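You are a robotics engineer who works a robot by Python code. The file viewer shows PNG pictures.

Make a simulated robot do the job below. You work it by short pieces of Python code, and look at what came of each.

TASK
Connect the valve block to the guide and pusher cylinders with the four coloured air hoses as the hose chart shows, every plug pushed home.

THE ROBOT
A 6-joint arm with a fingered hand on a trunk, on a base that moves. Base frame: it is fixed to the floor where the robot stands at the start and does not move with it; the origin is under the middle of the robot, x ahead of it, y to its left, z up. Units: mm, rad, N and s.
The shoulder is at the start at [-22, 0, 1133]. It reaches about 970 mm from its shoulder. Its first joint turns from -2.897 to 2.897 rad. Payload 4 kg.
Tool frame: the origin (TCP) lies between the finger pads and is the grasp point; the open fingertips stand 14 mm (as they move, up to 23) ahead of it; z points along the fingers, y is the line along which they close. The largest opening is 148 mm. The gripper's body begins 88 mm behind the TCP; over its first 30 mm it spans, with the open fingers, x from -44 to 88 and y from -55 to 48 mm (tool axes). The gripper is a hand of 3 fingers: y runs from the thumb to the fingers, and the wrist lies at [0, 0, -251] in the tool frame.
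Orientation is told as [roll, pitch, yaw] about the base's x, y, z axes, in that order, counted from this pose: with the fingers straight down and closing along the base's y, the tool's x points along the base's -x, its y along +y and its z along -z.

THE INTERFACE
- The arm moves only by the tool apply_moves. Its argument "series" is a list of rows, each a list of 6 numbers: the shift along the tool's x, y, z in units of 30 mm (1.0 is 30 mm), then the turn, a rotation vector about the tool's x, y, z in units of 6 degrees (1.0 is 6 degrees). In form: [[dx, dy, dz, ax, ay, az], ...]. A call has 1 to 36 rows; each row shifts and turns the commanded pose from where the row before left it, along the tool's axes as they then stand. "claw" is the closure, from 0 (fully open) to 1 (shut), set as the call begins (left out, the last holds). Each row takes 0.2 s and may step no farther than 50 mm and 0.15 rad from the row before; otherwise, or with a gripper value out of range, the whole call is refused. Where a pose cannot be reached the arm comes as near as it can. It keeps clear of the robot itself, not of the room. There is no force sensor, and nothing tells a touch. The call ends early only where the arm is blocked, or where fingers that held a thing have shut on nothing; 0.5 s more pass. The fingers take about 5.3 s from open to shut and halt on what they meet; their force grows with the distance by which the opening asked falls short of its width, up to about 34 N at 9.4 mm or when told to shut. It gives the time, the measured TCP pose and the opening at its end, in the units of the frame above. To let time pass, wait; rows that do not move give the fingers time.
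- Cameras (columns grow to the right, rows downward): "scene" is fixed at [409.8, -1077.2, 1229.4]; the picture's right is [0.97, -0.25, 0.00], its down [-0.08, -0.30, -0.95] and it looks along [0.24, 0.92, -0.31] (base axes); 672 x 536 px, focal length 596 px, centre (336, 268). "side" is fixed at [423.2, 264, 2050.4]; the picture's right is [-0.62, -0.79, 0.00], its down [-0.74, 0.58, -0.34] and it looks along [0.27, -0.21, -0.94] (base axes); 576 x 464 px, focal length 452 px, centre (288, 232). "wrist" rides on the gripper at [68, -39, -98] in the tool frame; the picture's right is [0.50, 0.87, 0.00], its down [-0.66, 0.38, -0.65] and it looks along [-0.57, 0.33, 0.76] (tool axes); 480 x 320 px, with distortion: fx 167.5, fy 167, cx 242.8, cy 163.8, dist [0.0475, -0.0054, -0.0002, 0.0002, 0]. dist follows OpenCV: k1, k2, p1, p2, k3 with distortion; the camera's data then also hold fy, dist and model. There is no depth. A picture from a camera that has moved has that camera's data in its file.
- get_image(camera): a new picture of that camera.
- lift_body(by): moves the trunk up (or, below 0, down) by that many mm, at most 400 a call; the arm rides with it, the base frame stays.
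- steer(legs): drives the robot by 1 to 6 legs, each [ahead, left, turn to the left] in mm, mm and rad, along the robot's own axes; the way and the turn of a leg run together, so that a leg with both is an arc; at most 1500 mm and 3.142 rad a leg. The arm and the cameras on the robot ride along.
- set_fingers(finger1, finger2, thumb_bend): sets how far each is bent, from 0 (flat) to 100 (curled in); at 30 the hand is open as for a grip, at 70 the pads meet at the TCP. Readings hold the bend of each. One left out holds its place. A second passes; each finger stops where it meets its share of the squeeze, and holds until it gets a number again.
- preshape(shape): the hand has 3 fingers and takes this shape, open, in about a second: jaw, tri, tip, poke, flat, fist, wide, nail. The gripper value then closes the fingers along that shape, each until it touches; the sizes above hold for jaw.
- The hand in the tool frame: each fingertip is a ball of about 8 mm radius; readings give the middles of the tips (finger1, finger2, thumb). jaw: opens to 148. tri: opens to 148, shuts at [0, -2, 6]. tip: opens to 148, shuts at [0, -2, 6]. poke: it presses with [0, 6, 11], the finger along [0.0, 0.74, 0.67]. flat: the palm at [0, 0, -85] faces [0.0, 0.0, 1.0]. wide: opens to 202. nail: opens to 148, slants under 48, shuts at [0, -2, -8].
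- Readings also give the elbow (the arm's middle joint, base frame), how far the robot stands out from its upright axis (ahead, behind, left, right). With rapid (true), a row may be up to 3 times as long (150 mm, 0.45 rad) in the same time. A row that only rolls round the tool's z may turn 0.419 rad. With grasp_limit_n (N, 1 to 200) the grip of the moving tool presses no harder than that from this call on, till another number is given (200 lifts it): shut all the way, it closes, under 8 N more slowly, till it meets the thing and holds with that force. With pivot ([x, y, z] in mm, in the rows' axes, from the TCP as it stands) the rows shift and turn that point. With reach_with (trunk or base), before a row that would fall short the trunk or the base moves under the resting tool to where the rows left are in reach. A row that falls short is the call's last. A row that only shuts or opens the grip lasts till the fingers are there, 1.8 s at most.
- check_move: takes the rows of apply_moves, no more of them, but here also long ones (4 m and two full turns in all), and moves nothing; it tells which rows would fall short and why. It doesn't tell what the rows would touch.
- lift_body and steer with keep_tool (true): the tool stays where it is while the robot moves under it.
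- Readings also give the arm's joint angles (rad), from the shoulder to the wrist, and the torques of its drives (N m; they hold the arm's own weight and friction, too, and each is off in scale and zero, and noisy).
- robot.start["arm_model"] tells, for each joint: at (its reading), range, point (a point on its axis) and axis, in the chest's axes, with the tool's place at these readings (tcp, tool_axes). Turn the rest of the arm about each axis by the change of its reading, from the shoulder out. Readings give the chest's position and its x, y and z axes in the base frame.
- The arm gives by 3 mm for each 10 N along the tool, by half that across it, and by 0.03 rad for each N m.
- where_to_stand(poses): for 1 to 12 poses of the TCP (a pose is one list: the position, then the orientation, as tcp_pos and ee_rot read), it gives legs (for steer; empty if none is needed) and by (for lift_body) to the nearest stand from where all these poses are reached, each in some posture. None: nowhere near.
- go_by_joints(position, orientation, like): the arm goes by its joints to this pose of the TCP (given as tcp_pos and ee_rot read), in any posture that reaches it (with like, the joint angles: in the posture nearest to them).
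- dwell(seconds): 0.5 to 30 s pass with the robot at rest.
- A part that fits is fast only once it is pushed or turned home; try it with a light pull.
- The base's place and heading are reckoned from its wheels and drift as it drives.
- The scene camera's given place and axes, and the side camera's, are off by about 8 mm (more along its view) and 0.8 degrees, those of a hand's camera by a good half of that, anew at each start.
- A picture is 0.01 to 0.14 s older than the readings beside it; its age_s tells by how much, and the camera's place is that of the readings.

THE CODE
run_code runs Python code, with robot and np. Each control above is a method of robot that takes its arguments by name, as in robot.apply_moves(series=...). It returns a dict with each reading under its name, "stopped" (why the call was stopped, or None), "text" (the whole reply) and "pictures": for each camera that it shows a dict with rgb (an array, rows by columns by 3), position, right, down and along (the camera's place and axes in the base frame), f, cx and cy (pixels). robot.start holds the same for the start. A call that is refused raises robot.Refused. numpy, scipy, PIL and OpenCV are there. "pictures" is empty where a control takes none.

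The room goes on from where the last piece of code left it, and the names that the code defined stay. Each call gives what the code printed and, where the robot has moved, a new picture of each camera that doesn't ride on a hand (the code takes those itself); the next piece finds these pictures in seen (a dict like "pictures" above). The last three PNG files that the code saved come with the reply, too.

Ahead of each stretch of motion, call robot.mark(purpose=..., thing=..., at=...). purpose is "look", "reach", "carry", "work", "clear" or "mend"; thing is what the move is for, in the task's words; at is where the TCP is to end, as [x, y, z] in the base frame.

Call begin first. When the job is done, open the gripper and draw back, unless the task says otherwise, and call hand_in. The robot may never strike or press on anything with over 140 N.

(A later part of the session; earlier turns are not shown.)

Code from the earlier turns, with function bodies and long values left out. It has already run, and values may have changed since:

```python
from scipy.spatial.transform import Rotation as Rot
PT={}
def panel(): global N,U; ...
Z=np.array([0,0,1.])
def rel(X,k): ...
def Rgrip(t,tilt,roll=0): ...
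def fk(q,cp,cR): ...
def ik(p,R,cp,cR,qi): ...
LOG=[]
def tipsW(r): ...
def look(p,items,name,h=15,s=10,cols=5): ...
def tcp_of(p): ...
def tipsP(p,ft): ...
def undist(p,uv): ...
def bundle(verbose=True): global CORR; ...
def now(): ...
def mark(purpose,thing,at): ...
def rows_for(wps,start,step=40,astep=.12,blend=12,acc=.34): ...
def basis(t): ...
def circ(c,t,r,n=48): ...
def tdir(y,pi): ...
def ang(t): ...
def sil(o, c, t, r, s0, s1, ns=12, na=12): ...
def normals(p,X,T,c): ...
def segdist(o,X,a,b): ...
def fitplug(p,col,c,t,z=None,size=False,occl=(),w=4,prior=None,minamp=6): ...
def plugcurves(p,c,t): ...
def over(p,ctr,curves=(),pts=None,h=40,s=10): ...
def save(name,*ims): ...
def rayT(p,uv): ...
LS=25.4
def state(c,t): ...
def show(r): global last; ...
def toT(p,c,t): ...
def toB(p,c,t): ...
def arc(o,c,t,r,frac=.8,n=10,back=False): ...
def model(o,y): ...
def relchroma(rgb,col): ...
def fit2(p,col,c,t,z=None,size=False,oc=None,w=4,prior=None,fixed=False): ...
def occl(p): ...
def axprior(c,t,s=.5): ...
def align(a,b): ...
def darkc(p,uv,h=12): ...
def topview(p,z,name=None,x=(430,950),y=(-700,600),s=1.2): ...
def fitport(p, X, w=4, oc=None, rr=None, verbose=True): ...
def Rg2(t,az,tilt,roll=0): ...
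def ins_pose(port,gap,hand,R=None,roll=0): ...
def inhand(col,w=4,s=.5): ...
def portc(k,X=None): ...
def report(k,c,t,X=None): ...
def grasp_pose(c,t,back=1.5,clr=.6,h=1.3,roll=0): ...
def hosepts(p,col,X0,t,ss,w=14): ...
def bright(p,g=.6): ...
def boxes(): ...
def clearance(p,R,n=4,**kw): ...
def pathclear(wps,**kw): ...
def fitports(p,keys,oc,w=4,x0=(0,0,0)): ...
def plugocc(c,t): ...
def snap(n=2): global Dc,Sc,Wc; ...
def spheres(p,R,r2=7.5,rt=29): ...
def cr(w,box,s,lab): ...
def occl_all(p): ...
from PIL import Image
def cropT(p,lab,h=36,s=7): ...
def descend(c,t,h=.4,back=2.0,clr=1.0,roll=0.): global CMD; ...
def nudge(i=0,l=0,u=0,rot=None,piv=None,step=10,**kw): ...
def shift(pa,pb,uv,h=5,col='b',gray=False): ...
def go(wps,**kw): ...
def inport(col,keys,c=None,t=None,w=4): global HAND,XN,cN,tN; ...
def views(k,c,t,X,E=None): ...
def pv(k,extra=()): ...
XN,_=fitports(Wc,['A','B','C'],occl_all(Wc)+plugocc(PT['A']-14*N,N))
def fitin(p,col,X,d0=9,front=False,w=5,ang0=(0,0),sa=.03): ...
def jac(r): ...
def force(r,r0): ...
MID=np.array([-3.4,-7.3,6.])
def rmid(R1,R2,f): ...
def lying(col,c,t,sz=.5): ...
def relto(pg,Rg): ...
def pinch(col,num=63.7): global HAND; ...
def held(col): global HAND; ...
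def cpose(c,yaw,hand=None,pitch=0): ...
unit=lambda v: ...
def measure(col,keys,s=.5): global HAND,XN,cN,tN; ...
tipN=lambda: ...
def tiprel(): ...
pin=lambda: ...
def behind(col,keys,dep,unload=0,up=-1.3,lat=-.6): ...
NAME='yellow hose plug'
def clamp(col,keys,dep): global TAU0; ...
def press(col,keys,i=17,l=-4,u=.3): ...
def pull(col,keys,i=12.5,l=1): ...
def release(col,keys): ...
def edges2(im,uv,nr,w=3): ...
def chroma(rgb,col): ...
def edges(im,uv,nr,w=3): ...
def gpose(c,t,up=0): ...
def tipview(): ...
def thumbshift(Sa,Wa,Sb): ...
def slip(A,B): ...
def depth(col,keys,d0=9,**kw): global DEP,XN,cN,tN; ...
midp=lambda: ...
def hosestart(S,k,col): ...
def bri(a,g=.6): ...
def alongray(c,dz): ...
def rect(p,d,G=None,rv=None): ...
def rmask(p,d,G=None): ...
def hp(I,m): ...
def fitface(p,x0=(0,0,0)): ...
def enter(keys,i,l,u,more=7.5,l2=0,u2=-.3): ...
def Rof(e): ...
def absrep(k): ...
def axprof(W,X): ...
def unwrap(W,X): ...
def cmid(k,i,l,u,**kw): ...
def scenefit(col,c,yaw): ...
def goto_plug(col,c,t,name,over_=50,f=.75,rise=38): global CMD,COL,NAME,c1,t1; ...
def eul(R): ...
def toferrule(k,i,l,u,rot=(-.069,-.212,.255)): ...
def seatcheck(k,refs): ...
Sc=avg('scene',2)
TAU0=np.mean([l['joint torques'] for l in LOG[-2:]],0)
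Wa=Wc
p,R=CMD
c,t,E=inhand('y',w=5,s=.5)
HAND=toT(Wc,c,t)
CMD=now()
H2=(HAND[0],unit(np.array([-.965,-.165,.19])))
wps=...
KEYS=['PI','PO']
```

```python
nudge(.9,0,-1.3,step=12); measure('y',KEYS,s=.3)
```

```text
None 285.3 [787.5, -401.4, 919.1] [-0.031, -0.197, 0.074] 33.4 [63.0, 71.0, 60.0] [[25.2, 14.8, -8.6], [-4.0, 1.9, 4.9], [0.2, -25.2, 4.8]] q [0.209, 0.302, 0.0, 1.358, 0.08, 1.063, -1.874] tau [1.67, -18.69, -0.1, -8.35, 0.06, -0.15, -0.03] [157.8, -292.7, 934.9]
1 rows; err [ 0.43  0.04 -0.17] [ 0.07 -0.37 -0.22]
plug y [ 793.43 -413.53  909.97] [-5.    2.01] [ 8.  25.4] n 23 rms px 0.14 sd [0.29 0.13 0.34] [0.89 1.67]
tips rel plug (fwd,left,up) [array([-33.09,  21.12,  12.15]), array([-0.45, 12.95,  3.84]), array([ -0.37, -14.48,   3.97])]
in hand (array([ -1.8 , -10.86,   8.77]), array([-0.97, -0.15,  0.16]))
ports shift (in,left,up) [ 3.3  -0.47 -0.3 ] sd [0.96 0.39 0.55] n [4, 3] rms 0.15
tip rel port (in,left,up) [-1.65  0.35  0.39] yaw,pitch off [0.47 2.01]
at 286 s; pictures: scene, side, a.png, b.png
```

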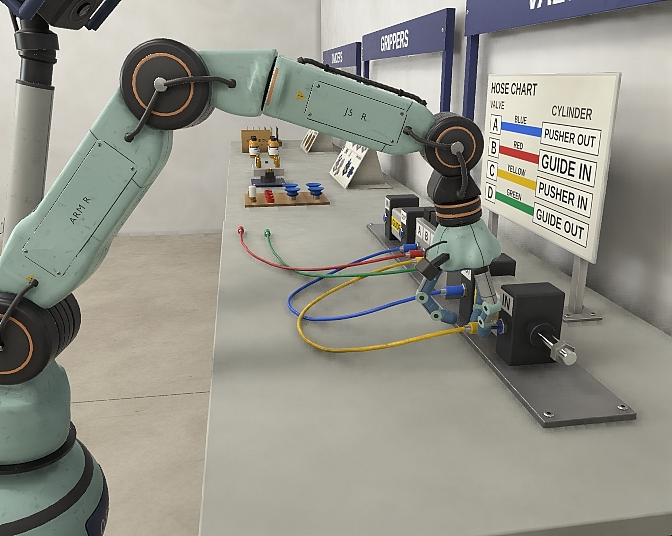

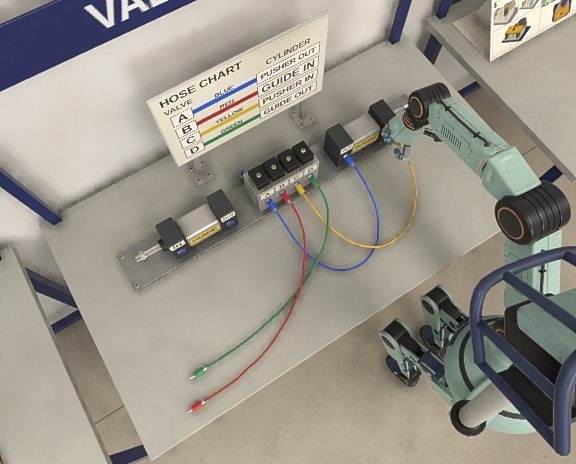

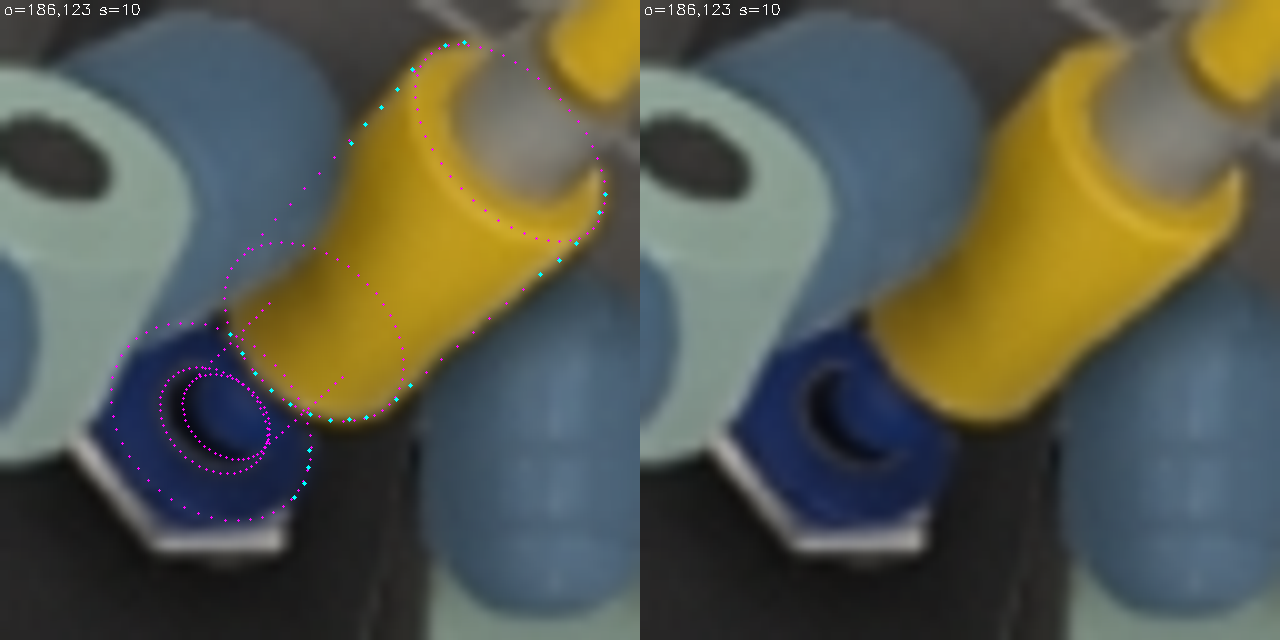

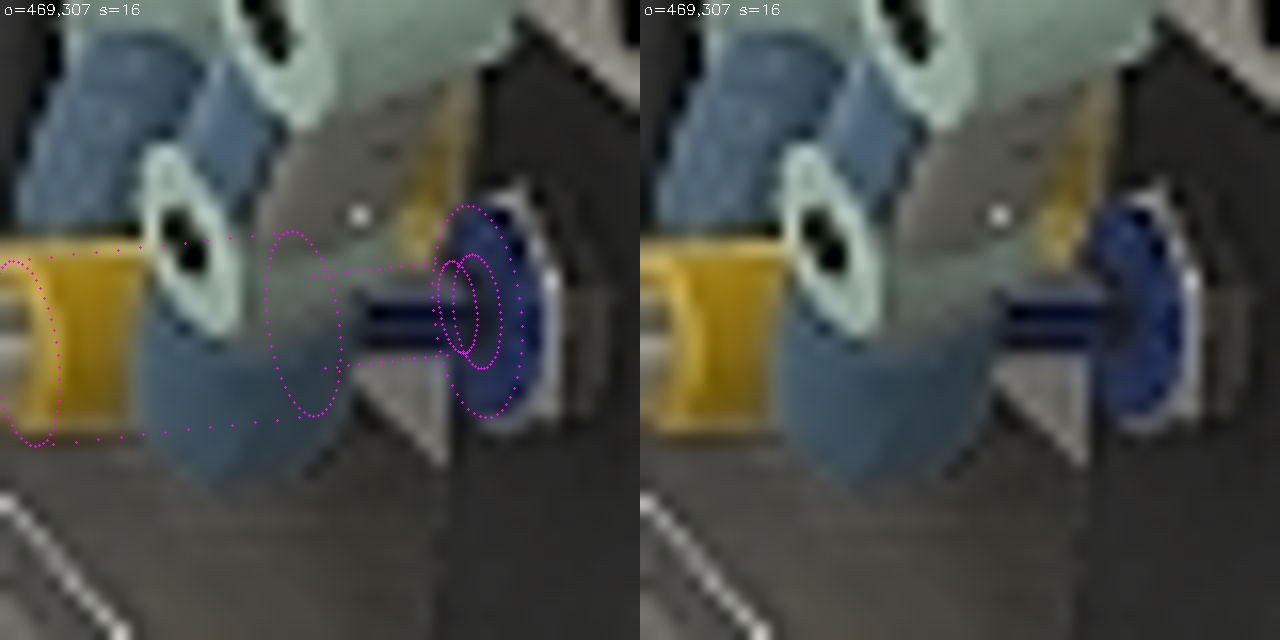

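```python
TAU0=np.mean([l['joint torques'] for l in LOG[-3:]],0)
mark('work','push the '+NAME+' into PUSHER IN',now()[0]+N*11)
enter(KEYS,4,-.1,-.3,more=8,u2=-.3)
```

```text
None 286.7 [792.1, -402.8, 916.8] [-0.031, -0.195, 0.072] 33.4 [63.0, 71.0, 60.0] [[25.2, 14.8, -8.6], [-5.5, 1.6, 3.8], [0.2, -25.2, 4.8]] q [0.211, 0.316, 0.0, 1.34, 0.08, 1.07, -1.874] tau [1.32, -20.18, -0.46, -7.86, -0.02, -0.34, -0.06] [158.0, -292.8, 934.9]
1 rows; err [-1.95  1.07 -0.61] [-0.03 -0.47 -0.15]
rear shift: fwd mm -0.78 perp px (+ = up/left) -0.65
force [ 0.18 -0.16 -0.17]
None 289.2 [798.7, -404.1, 917.8] [-0.031, -0.194, 0.072] 33.4 [63.0, 73.0, 60.0] [[25.2, 14.8, -8.6], [-2.0, 1.6, 3.4], [0.2, -25.2, 4.8]] q [0.209, 0.337, 0.0, 1.304, 0.079, 1.086, -1.871] tau [0.63, -19.94, -0.19, -9.34, 0.12, -1.1, -0.01] [157.6, -292.8, 934.9]
2 rows; err [-2.59  1.72  0.47] [ 0.06 -0.26 -0.18]
force [3.49 0.2  0.42]
plug y [ 798.07 -413.13  909.09] [-4.03  5.11] [ 8.  25.4] n 23 rms px 0.13 sd [0.5  0.18 0.55] [1.31 2.27]
tips rel plug (fwd,left,up) [array([-27.7 ,  22.01,  14.48]), array([ 2.2 , 12.72,  5.65]), array([  3.93, -14.13,   4.54])]
in hand (array([  2.55, -10.58,   8.84]), array([-0.98, -0.14,  0.11]))
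ports shift (in,left,up) [2.52 1.85 0.48] sd [0.45 0.25 0.38] n [10, 2] rms 0.16
tip rel port (in,left,up) [ 3.62 -0.67  0.18] yaw,pitch off [1.44 5.11]
rear shift: fwd mm -4.88 perp px (+ = up/left) -1.56
at 289 s; pictures: scene, side, a.png, b.png
```

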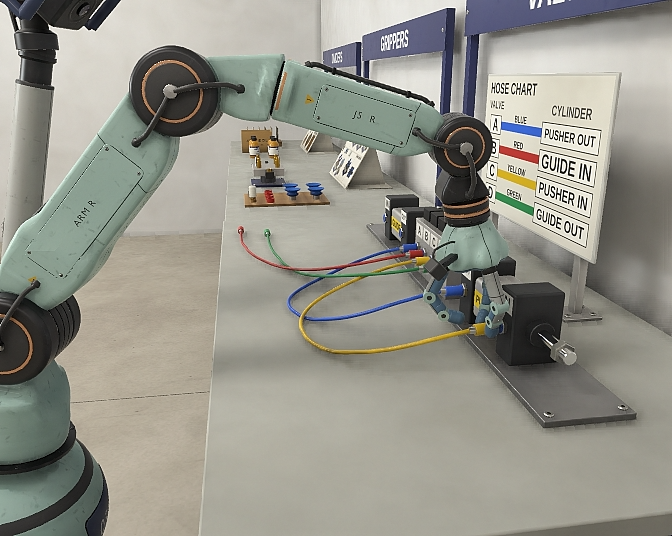

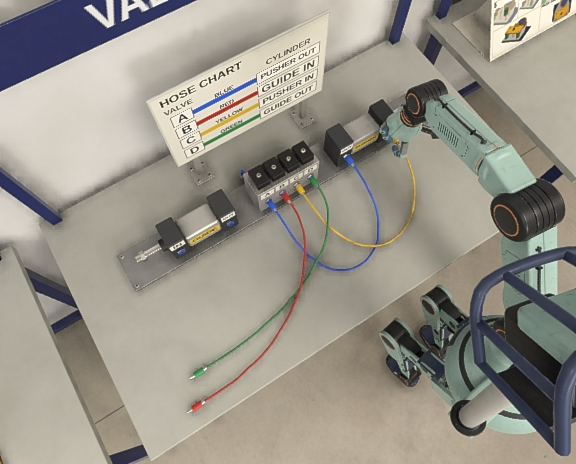

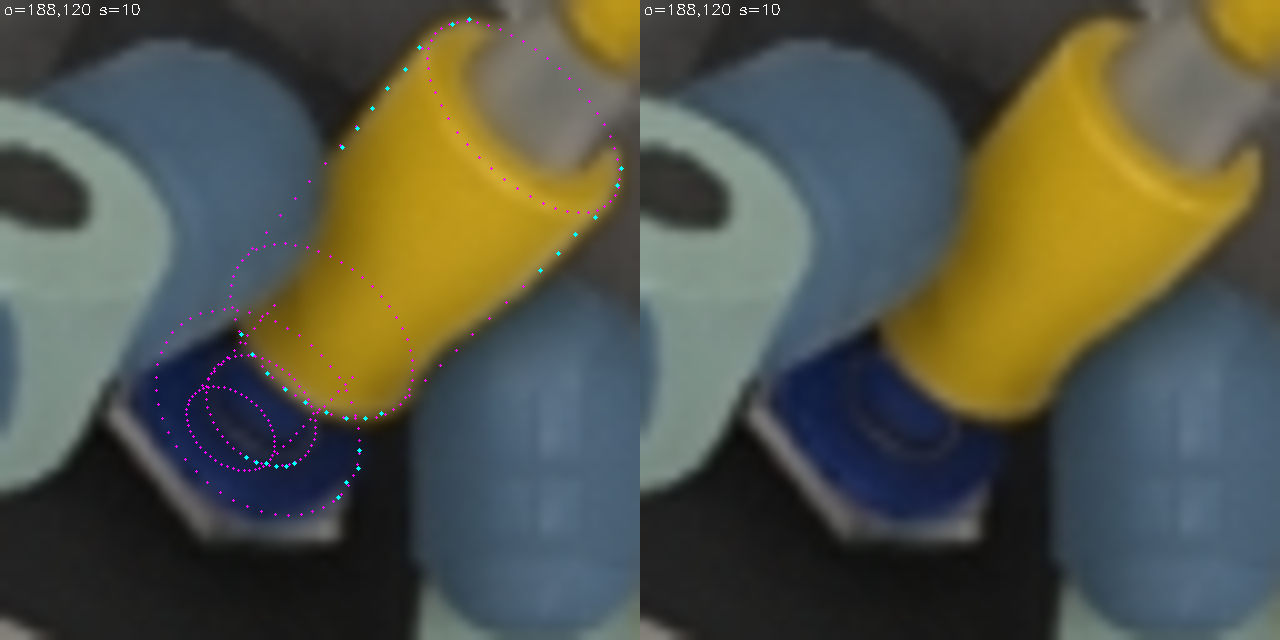

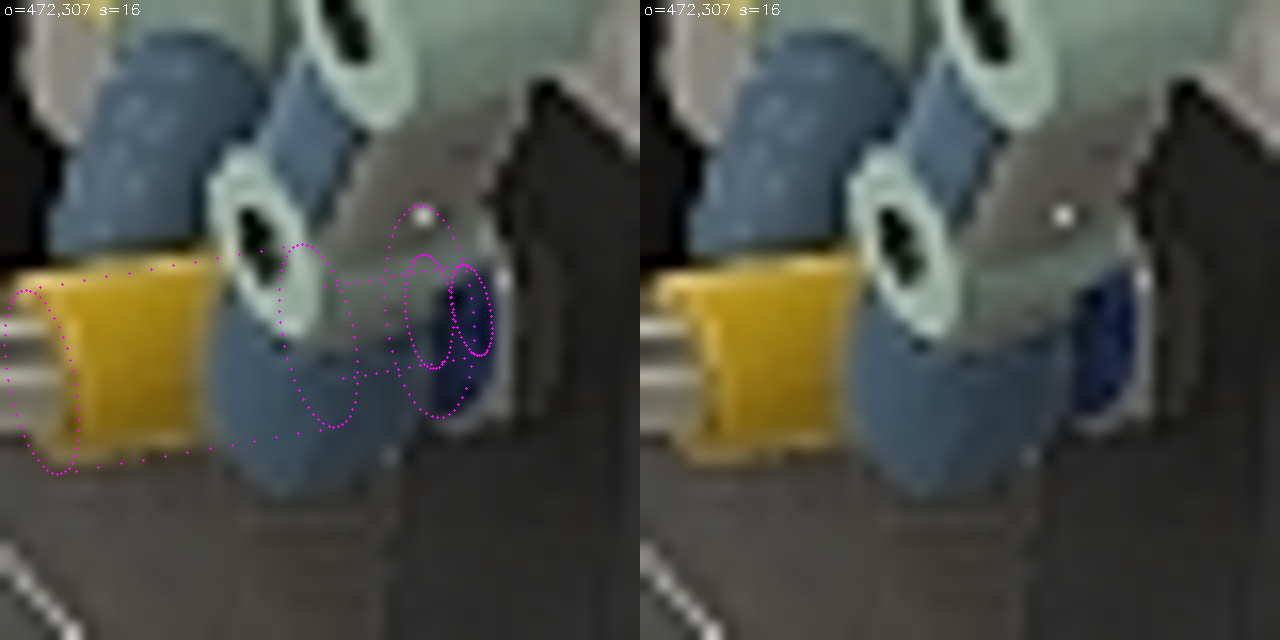

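```python
p,R=now(); p=p-(XN-PT['PI'])
print(clearance(p,R,rt=25,r2=3)); print(clearance(p+N*4.5,R,rt=25,r2=3)); print(clearance(p+N*5.5,R,rt=32,r2=11))
save('a.png',over(Sc,PT['PI']+Z*30-N*15,h=50,s=10))
```

```text
[(5.8, 'F2dip', 'PI'), (6.1, 'F2pip', 'PIcap'), (7.9, 'F2dip', 'PIcap'), (10.9, 'Ttip', 'PI')]
[(3.0, 'F2pip', 'PIcap'), (3.5, 'F2dip', 'PIcap'), (3.9, 'F2dip', 'PI'), (6.5, 'Ttip', 'PI')]
[(0.3, 'F2dip', 'PIcap'), (2.2, 'F2tip', 'PI'), (4.2, 'F2pip', 'PIcap'), (7.5, 'F2dip', 'PI')]
at 289 s; pictures: a.png
```

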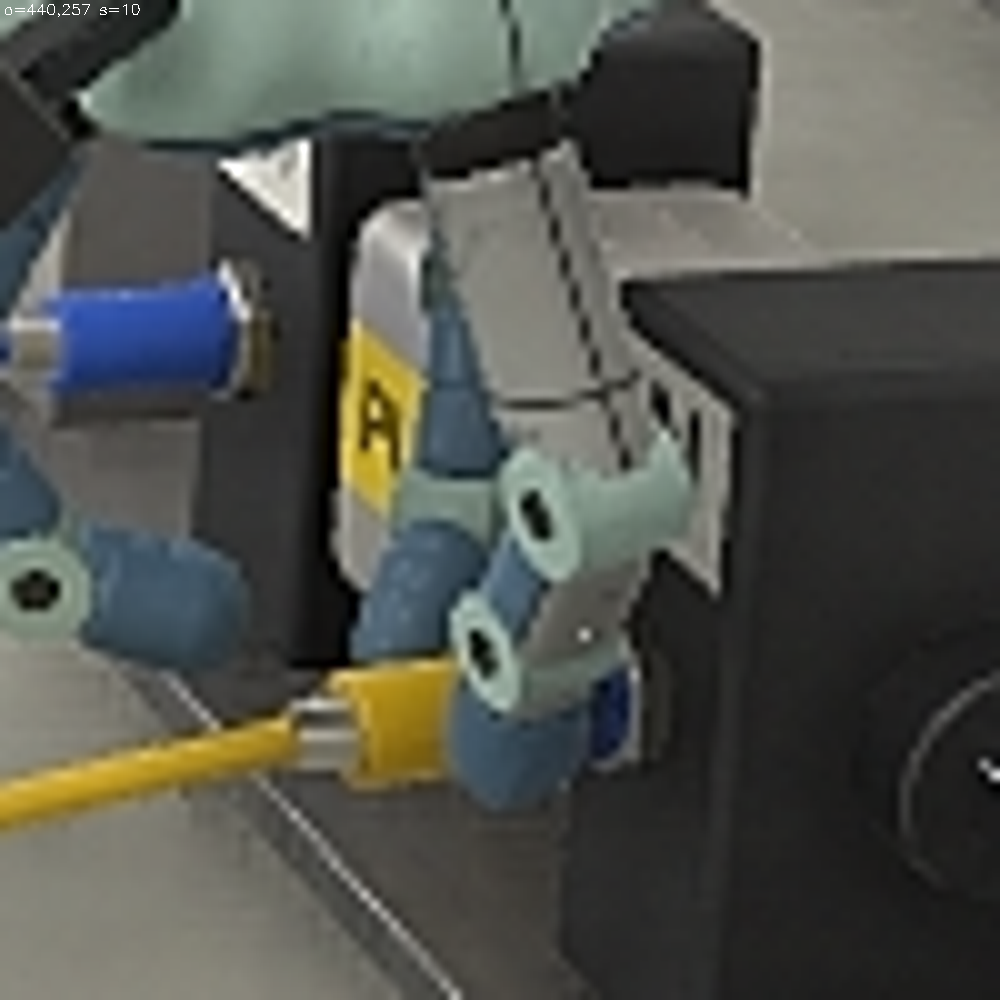

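```python
Wa=Wc
nudge(3.5,0,1.1,step=8); measure('y',KEYS,s=1.5); slip(Wa,Wc); print(force(last,TAU0)); print(hosestart(Sc,'PI','y'))
```

```text
None 289.9 [801.8, -403.4, 918.3] [-0.031, -0.195, 0.072] 33.4 [63.0, 73.0, 60.0] [[25.2, 14.8, -8.6], [-0.2, 0.6, 3.5], [0.2, -25.2, 4.8]] q [0.209, 0.347, 0.0, 1.283, 0.079, 1.096, -1.869] tau [0.92, -19.91, -0.18, -9.3, 0.09, -1.01, -0.05] [157.6, -292.7, 934.9]
2 rows; err [-2.5   1.28  0.55] [ 0.04 -0.34 -0.14]
plug y [ 798.13 -413.79  908.29] [-2.52  5.84] [ 8.  25.4] n 25 rms px 0.21 sd [0.42 0.15 0.49] [1.18 2.37]
tips rel plug (fwd,left,up) [array([-23.24,  22.79,  16.34]), array([ 4.65, 11.52,  6.96]), array([  7.33, -14.17,   6.16])]
in hand (array([  6.39, -10.16,  10.1 ]), array([-0.99, -0.11,  0.1 ]))
ports shift (in,left,up) [1.49 0.82 0.67] sd [0.43 0.24 0.37] n [11, 2] rms 0.14
tip rel port (in,left,up) [ 4.71  0.4  -0.47] yaw,pitch off [2.95 5.84]
rear shift: fwd mm -4.15 perp px (+ = up/left) -1.47
[3.11 0.03 0.57]
(np.float64(-42.0), np.float64(-34.0))
at 290 s; pictures: scene, side, a.png, b.png
```

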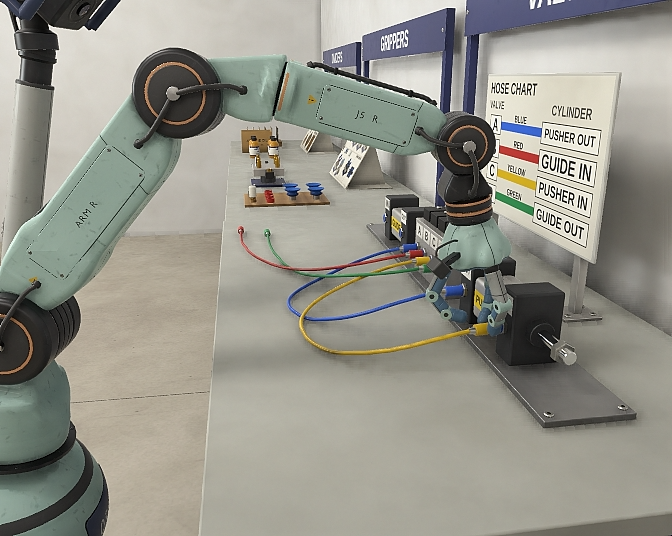

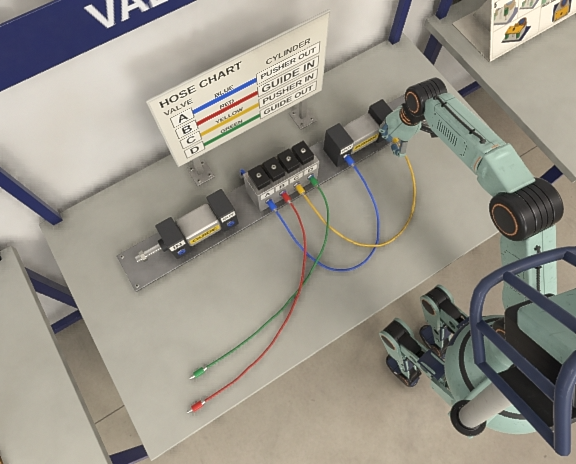

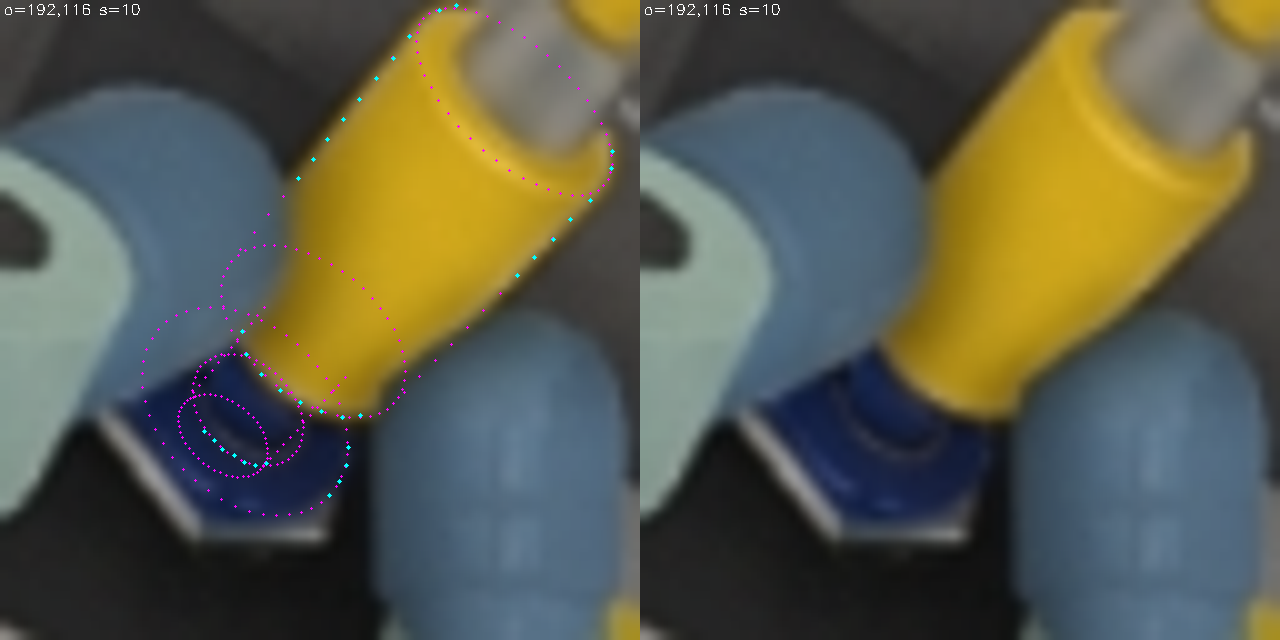

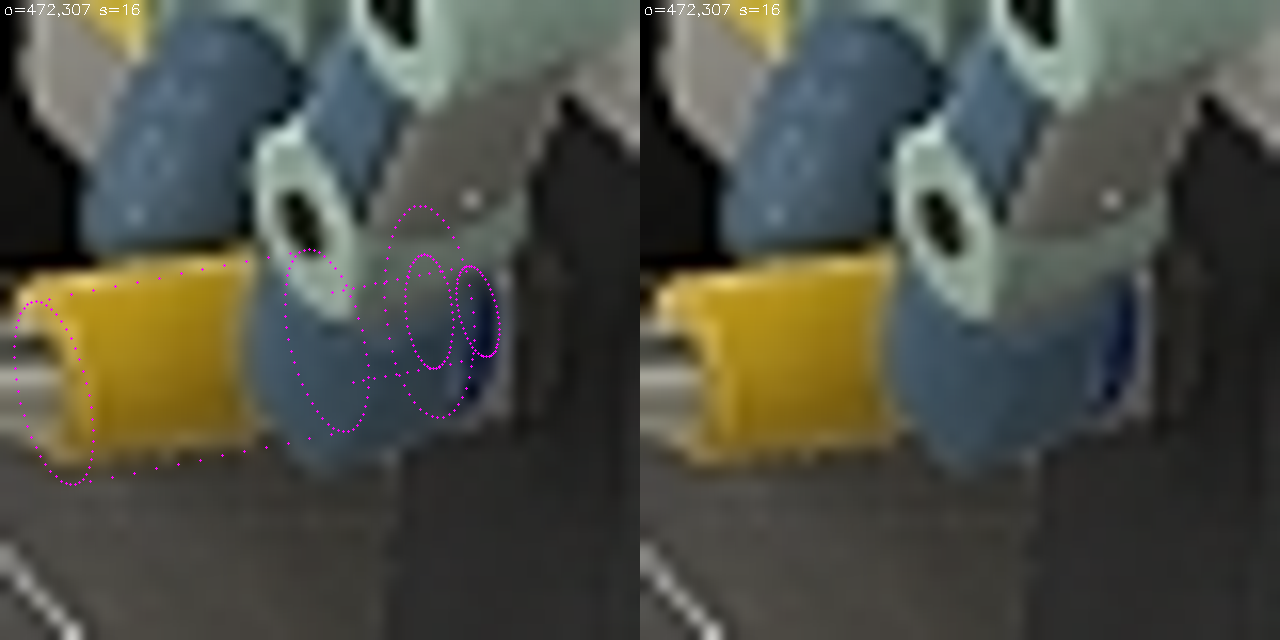

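```python
Wa=Wc
show(robot.apply_moves(series=[[0]*6]*3,grasp_limit_n=22)); print(force(last,TAU0))
measure('y',KEYS,s=1.5); save('c.png',cropT(Wc,'now'),cropT(Wa,'before'))
```

```text
None 291.0 [801.9, -403.6, 918.8] [-0.033, -0.198, 0.076] 32.4 [63.0, 67.0, 62.0] [[25.2, 14.8, -8.6], [-11.1, 6.4, 7.2], [0.3, -22.8, 5.9]] q [0.209, 0.346, 0.0, 1.285, 0.077, 1.094, -1.869] tau [0.63, -18.98, -0.33, -8.78, 0.19, -0.77, 0.02] [157.6, -292.7, 934.8]
[ 2.51  0.57 -0.51]
plug y [ 797.45 -410.58  907.25] [-10.4    8.77] [ 8.  25.4] n 32 rms px 0.14 sd [0.37 0.15 0.4 ] [1.41 2.71]
tips rel plug (fwd,left,up) [array([-23.33,  16.61,  18.82]), array([14.61, 17.87,  4.78]), array([ 10.87, -13.28,   5.36])]
in hand (array([ 7.74, -7.25, 10.98]), array([-0.97, -0.25,  0.05]))
ports shift (in,left,up) [1.59 0.8  0.28] sd [0.75 0.36 0.58] n [4, 1] rms 0.14
tip rel port (in,left,up) [ 3.39 -0.11  0.25] yaw,pitch off [-4.92  8.77]
at 291 s; pictures: scene, side, a.png, b.png, c.png
```

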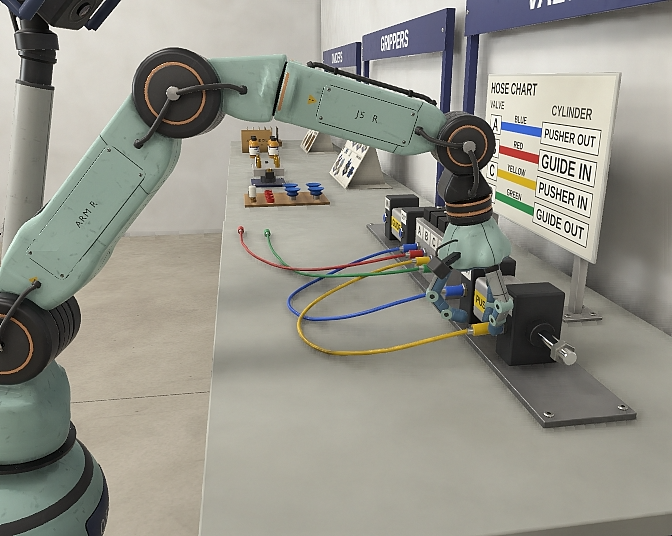

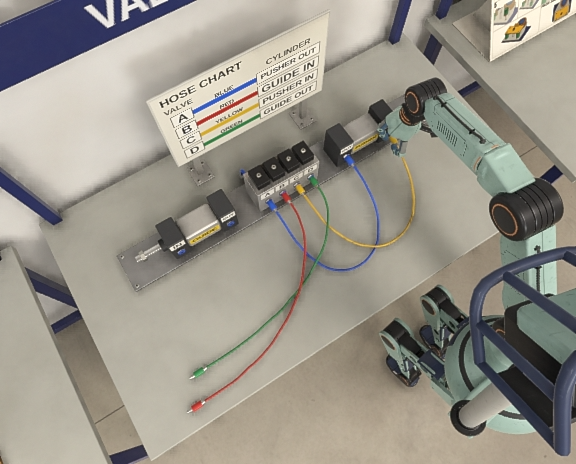

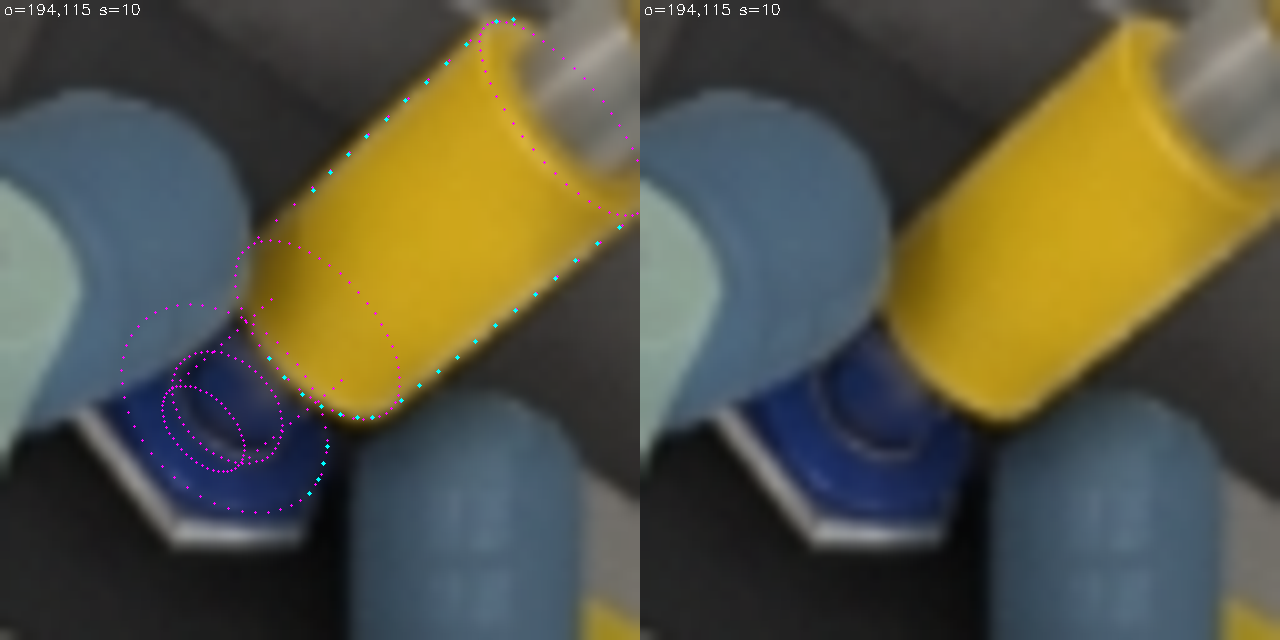

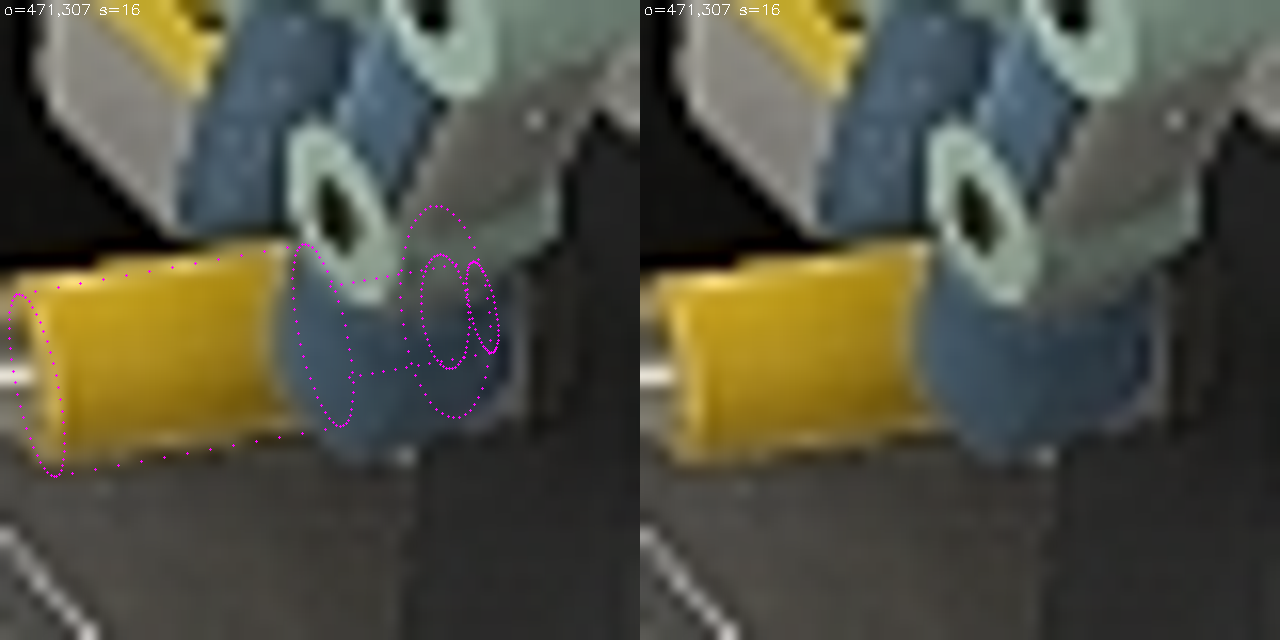

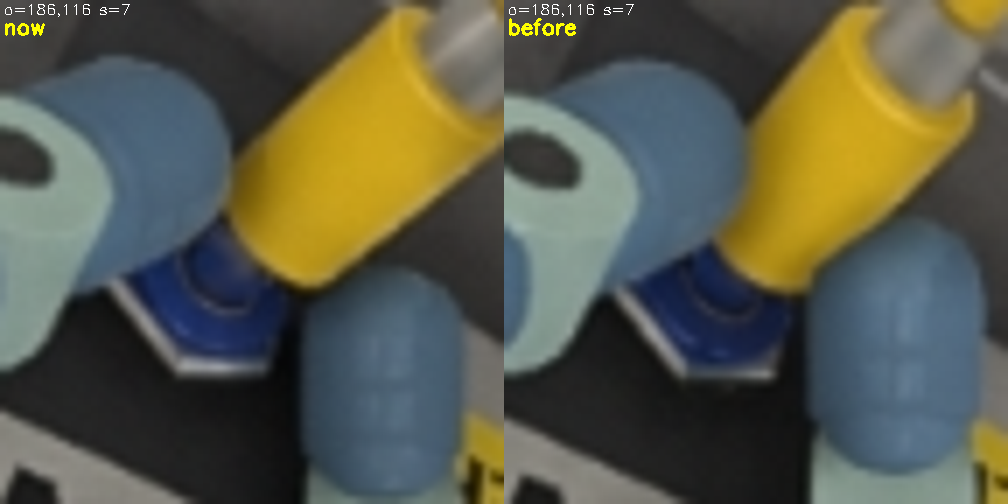

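```python
Wb=Wc; snap(); save('c.png',cropT(Wc,'now'),cropT(Wb,'just before')); save('a.png',over(Sc,PT['PI']+Z*30-N*15,h=50,s=10)); Image.fromarray(Wc['rgb']).resize((1440,960),Image.BICUBIC).save('b.png')
```

```text
at 291 s; pictures: c.png, a.png, b.png
```

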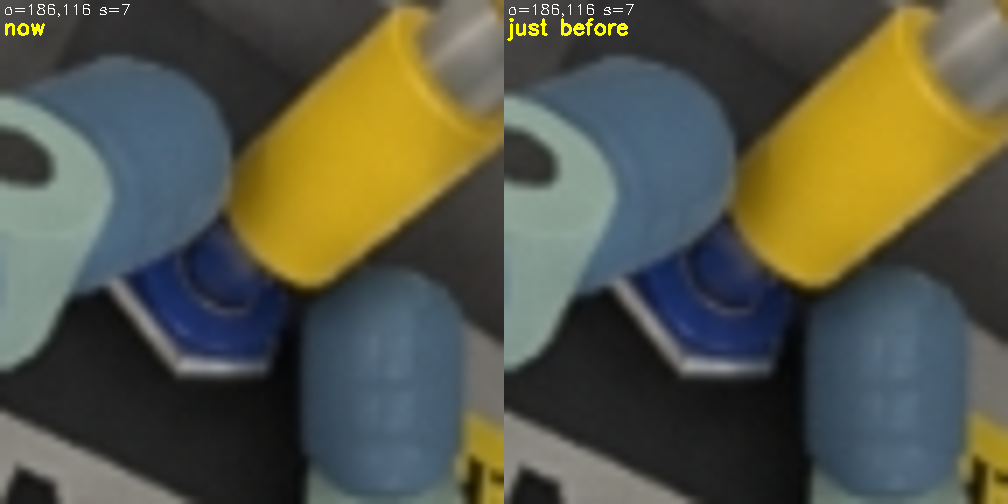

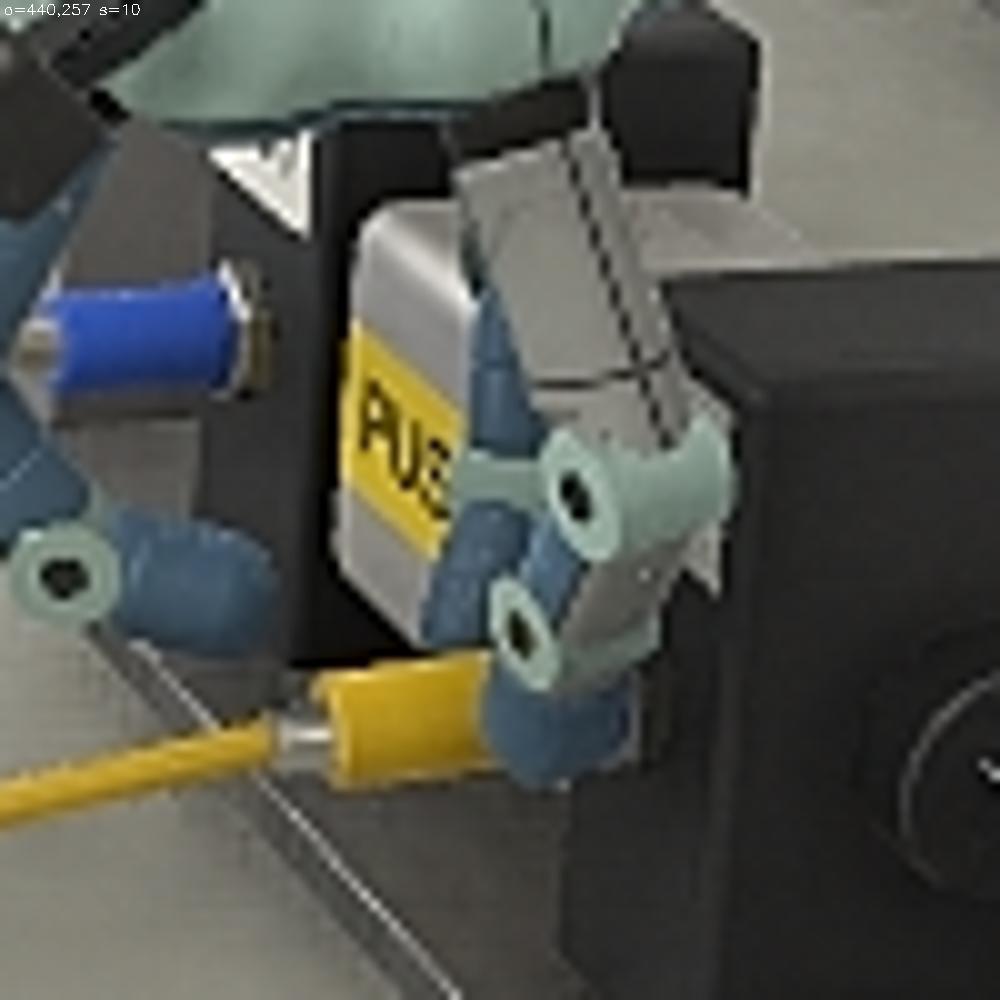

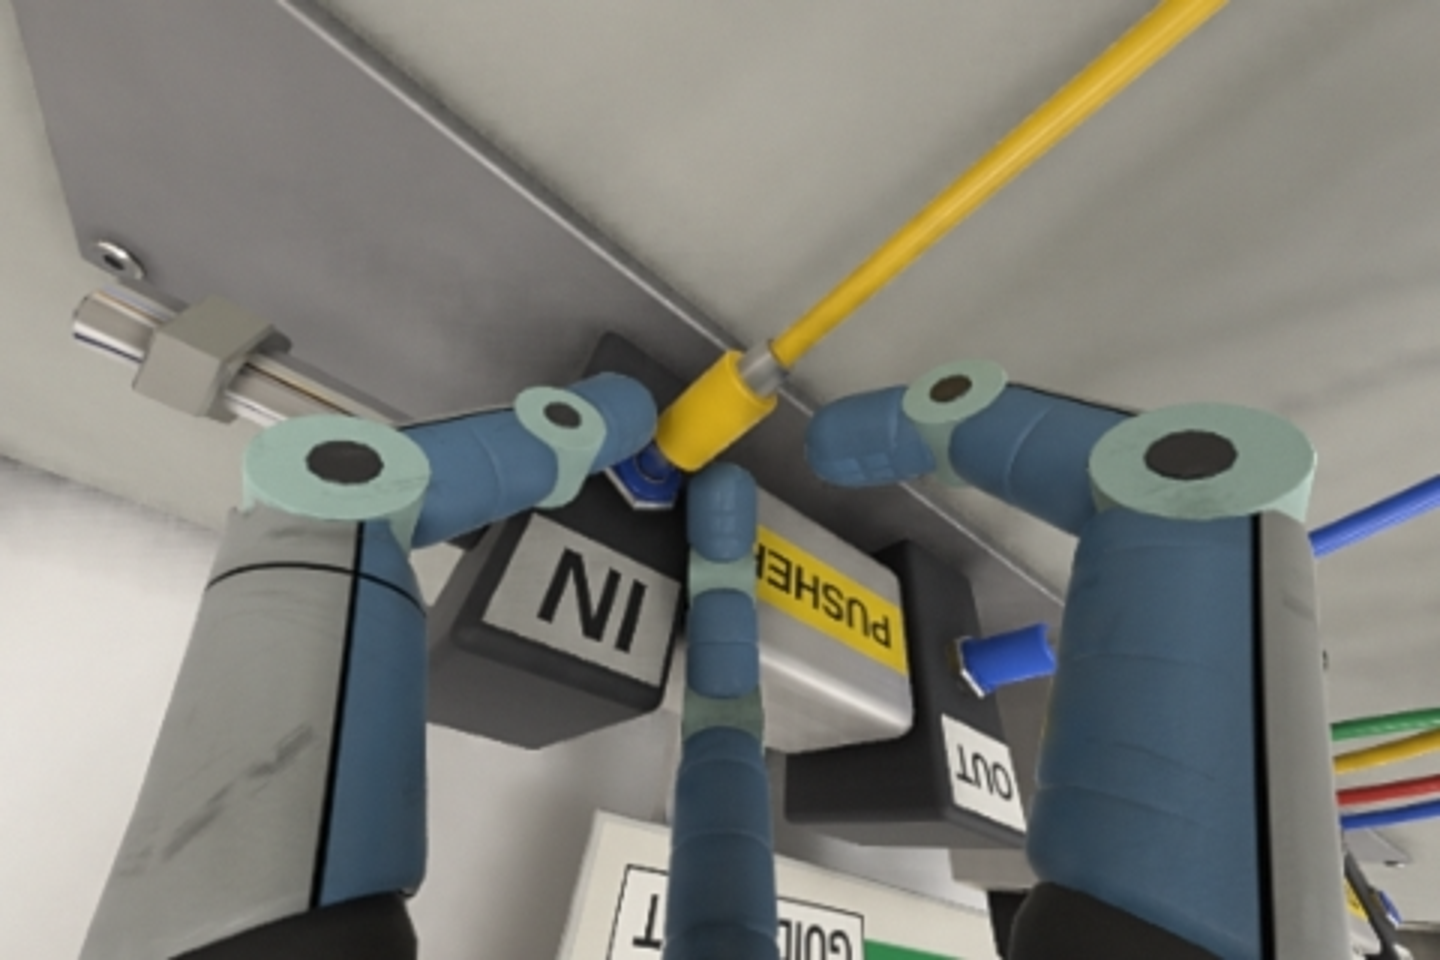

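```python
mark('reach',NAME+', ferrule behind the sleeve',now()[0]-N*28)
Wb=Wc; Sb=Sc
show(robot.set_fingers(finger2=67.4,thumb_bend=57.5))
depth('y',KEYS,d0=4,front=True,ang0=(-.08,.1),sa=.15); absrep('PI'); save('c.png',cropT(Wc,'now'),cropT(Wb,'just before'))
```

```text
None 292.5 [801.0, -403.1, 919.4] [-0.032, -0.201, 0.079] 39.9 [63.0, 67.0, 56.0] [[25.2, 14.8, -8.6], [-11.7, 5.5, 6.5], [-0.9, -32.1, 5.6]] q [0.209, 0.344, 0.0, 1.288, 0.08, 1.089, -1.874] tau [1.86, -18.64, -0.03, -8.94, -0.4, -0.93, 0.21] [157.5, -292.5, 934.9]
ports shift (in,left,up) [ 2.08  0.44 -0.09] sd [0.5  0.27 0.53] n [7, 2] rms 0.2
depth 3.55 +- 0.23 yaw,pitch [-4.36  8.22] off [ 0.13 -0.06] n [12, 12, 24, 8] rms 0.16
tips rel port [array([-7.38, 18.2 ,  4.26]), array([-11.68, -20.69,   4.24])] force [ 2.92 -1.99 -0.69] mid [-13.35   4.17   3.53] ferrule [-41.77   3.45  -6.37]
abs mid [-11.27   4.61   3.44] abs ferrule [-39.69   3.89  -6.46] cmd mid [-9.73  3.26  2.71]
at 292 s; pictures: scene, side, a.png, c.png
```

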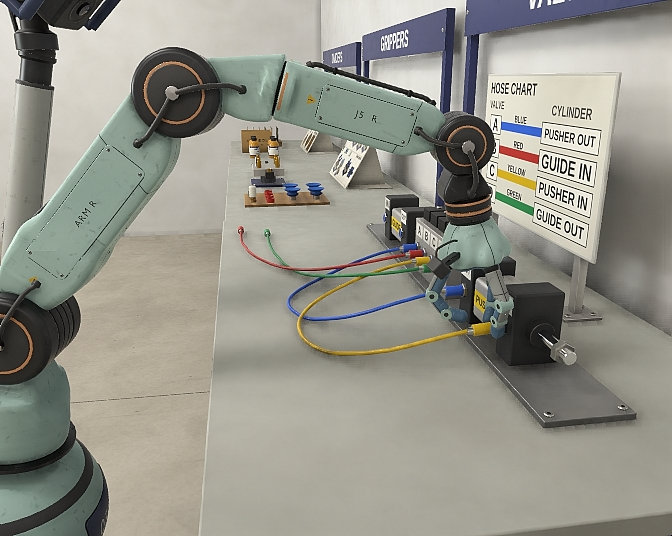

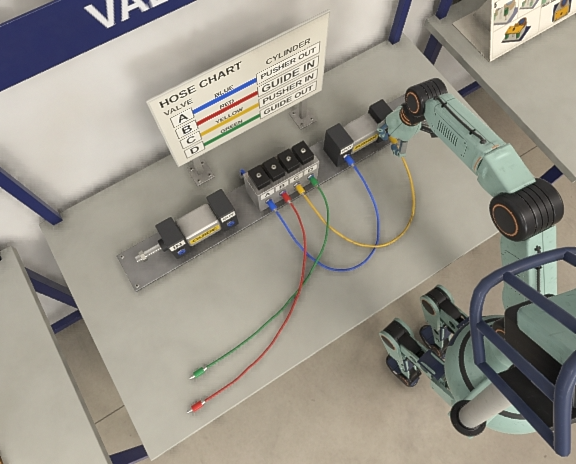

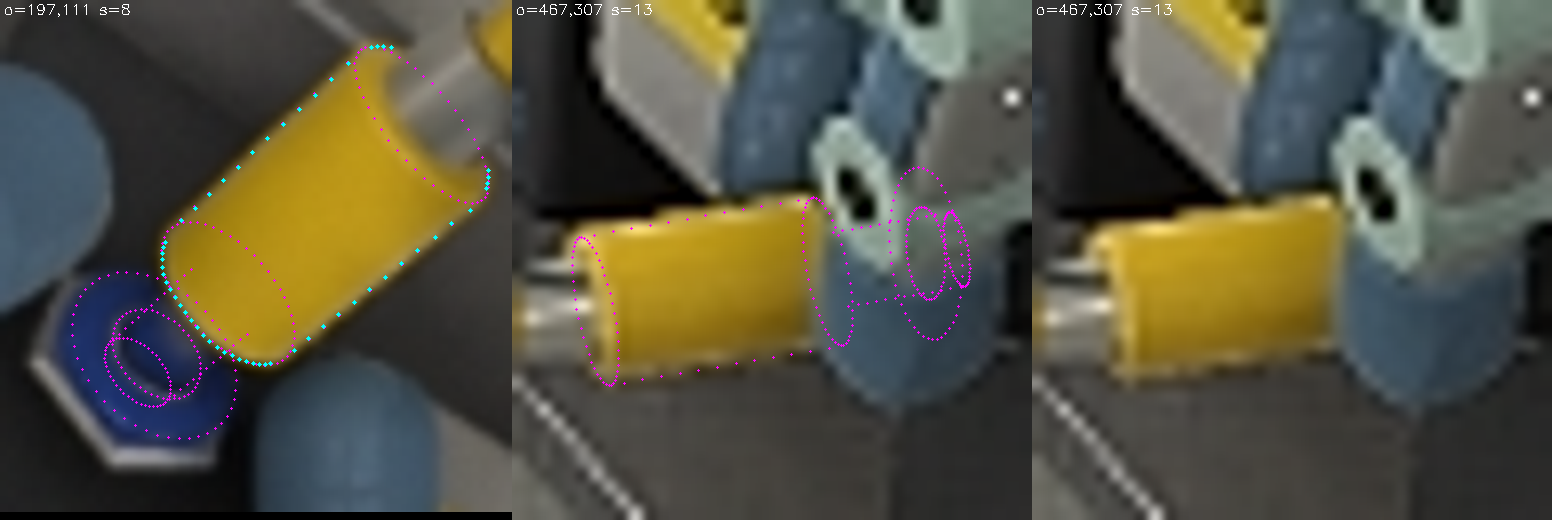

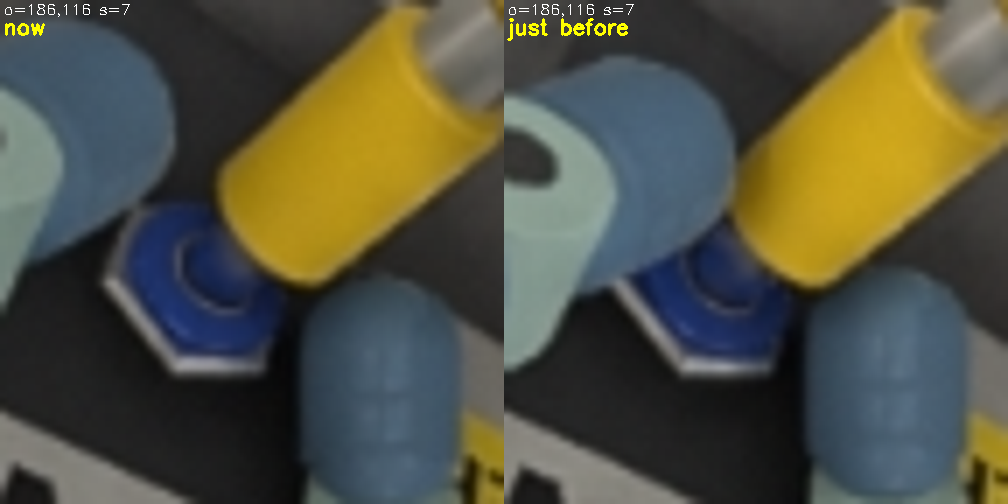

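```python
def golim(wps,lim,**kw):
    global CMD
    rows=rows_for(wps,CMD,**kw); r=robot.apply_moves(series=rows,grasp_limit_n=lim); CMD=wps[-1]; show(r); return r
Wb=Wc; p,R=CMD; off=-R@MID; Q=Rot.from_rotvec(Z*.04).as_matrix()
golim([(p-off+Q@off-N*7+U*2-Z*1.5,Q@R)],15,step=8)
depth('y',KEYS,d0=4,front=True,ang0=(-.08,.1),sa=.15); absrep('PI'); save('c.png',cropT(Wc,'now'),cropT(Wb,'just before'))
```

```text
None 293.6 [794.2, -402.7, 917.5] [-0.03, -0.2, 0.118] 39.6 [63.0, 66.0, 56.0] [[25.2, 14.8, -8.6], [-12.8, 7.3, 6.1], [-0.9, -32.1, 5.6]] q [0.213, 0.325, 0.0, 1.326, 0.093, 1.075, -1.925] tau [1.08, -19.04, -0.21, -8.21, 0.02, -0.17, 0.04] [157.9, -292.8, 934.9]
ports shift (in,left,up) [1.46 1.59 0.33] sd [0.53 0.29 0.45] n [13, 2] rms 0.41
depth 3.33 +- 0.27 yaw,pitch [-4.05  7.84] off [-0.21 -0.12] n [12, 12, 24, 8] rms 0.13
tips rel port [array([-15.01,  20.23,   2.44]), array([-18.3 , -20.79,   1.85])] force [-0.04  0.11 -0.12] mid [-20.99   3.98   1.16] ferrule [-42.05   2.89  -6.16]
abs mid [-19.53   5.58   1.5 ] abs ferrule [-40.59   4.48  -5.82] cmd mid [-16.73   5.26   1.21]
at 294 s; pictures: scene, side, a.png, c.png
```

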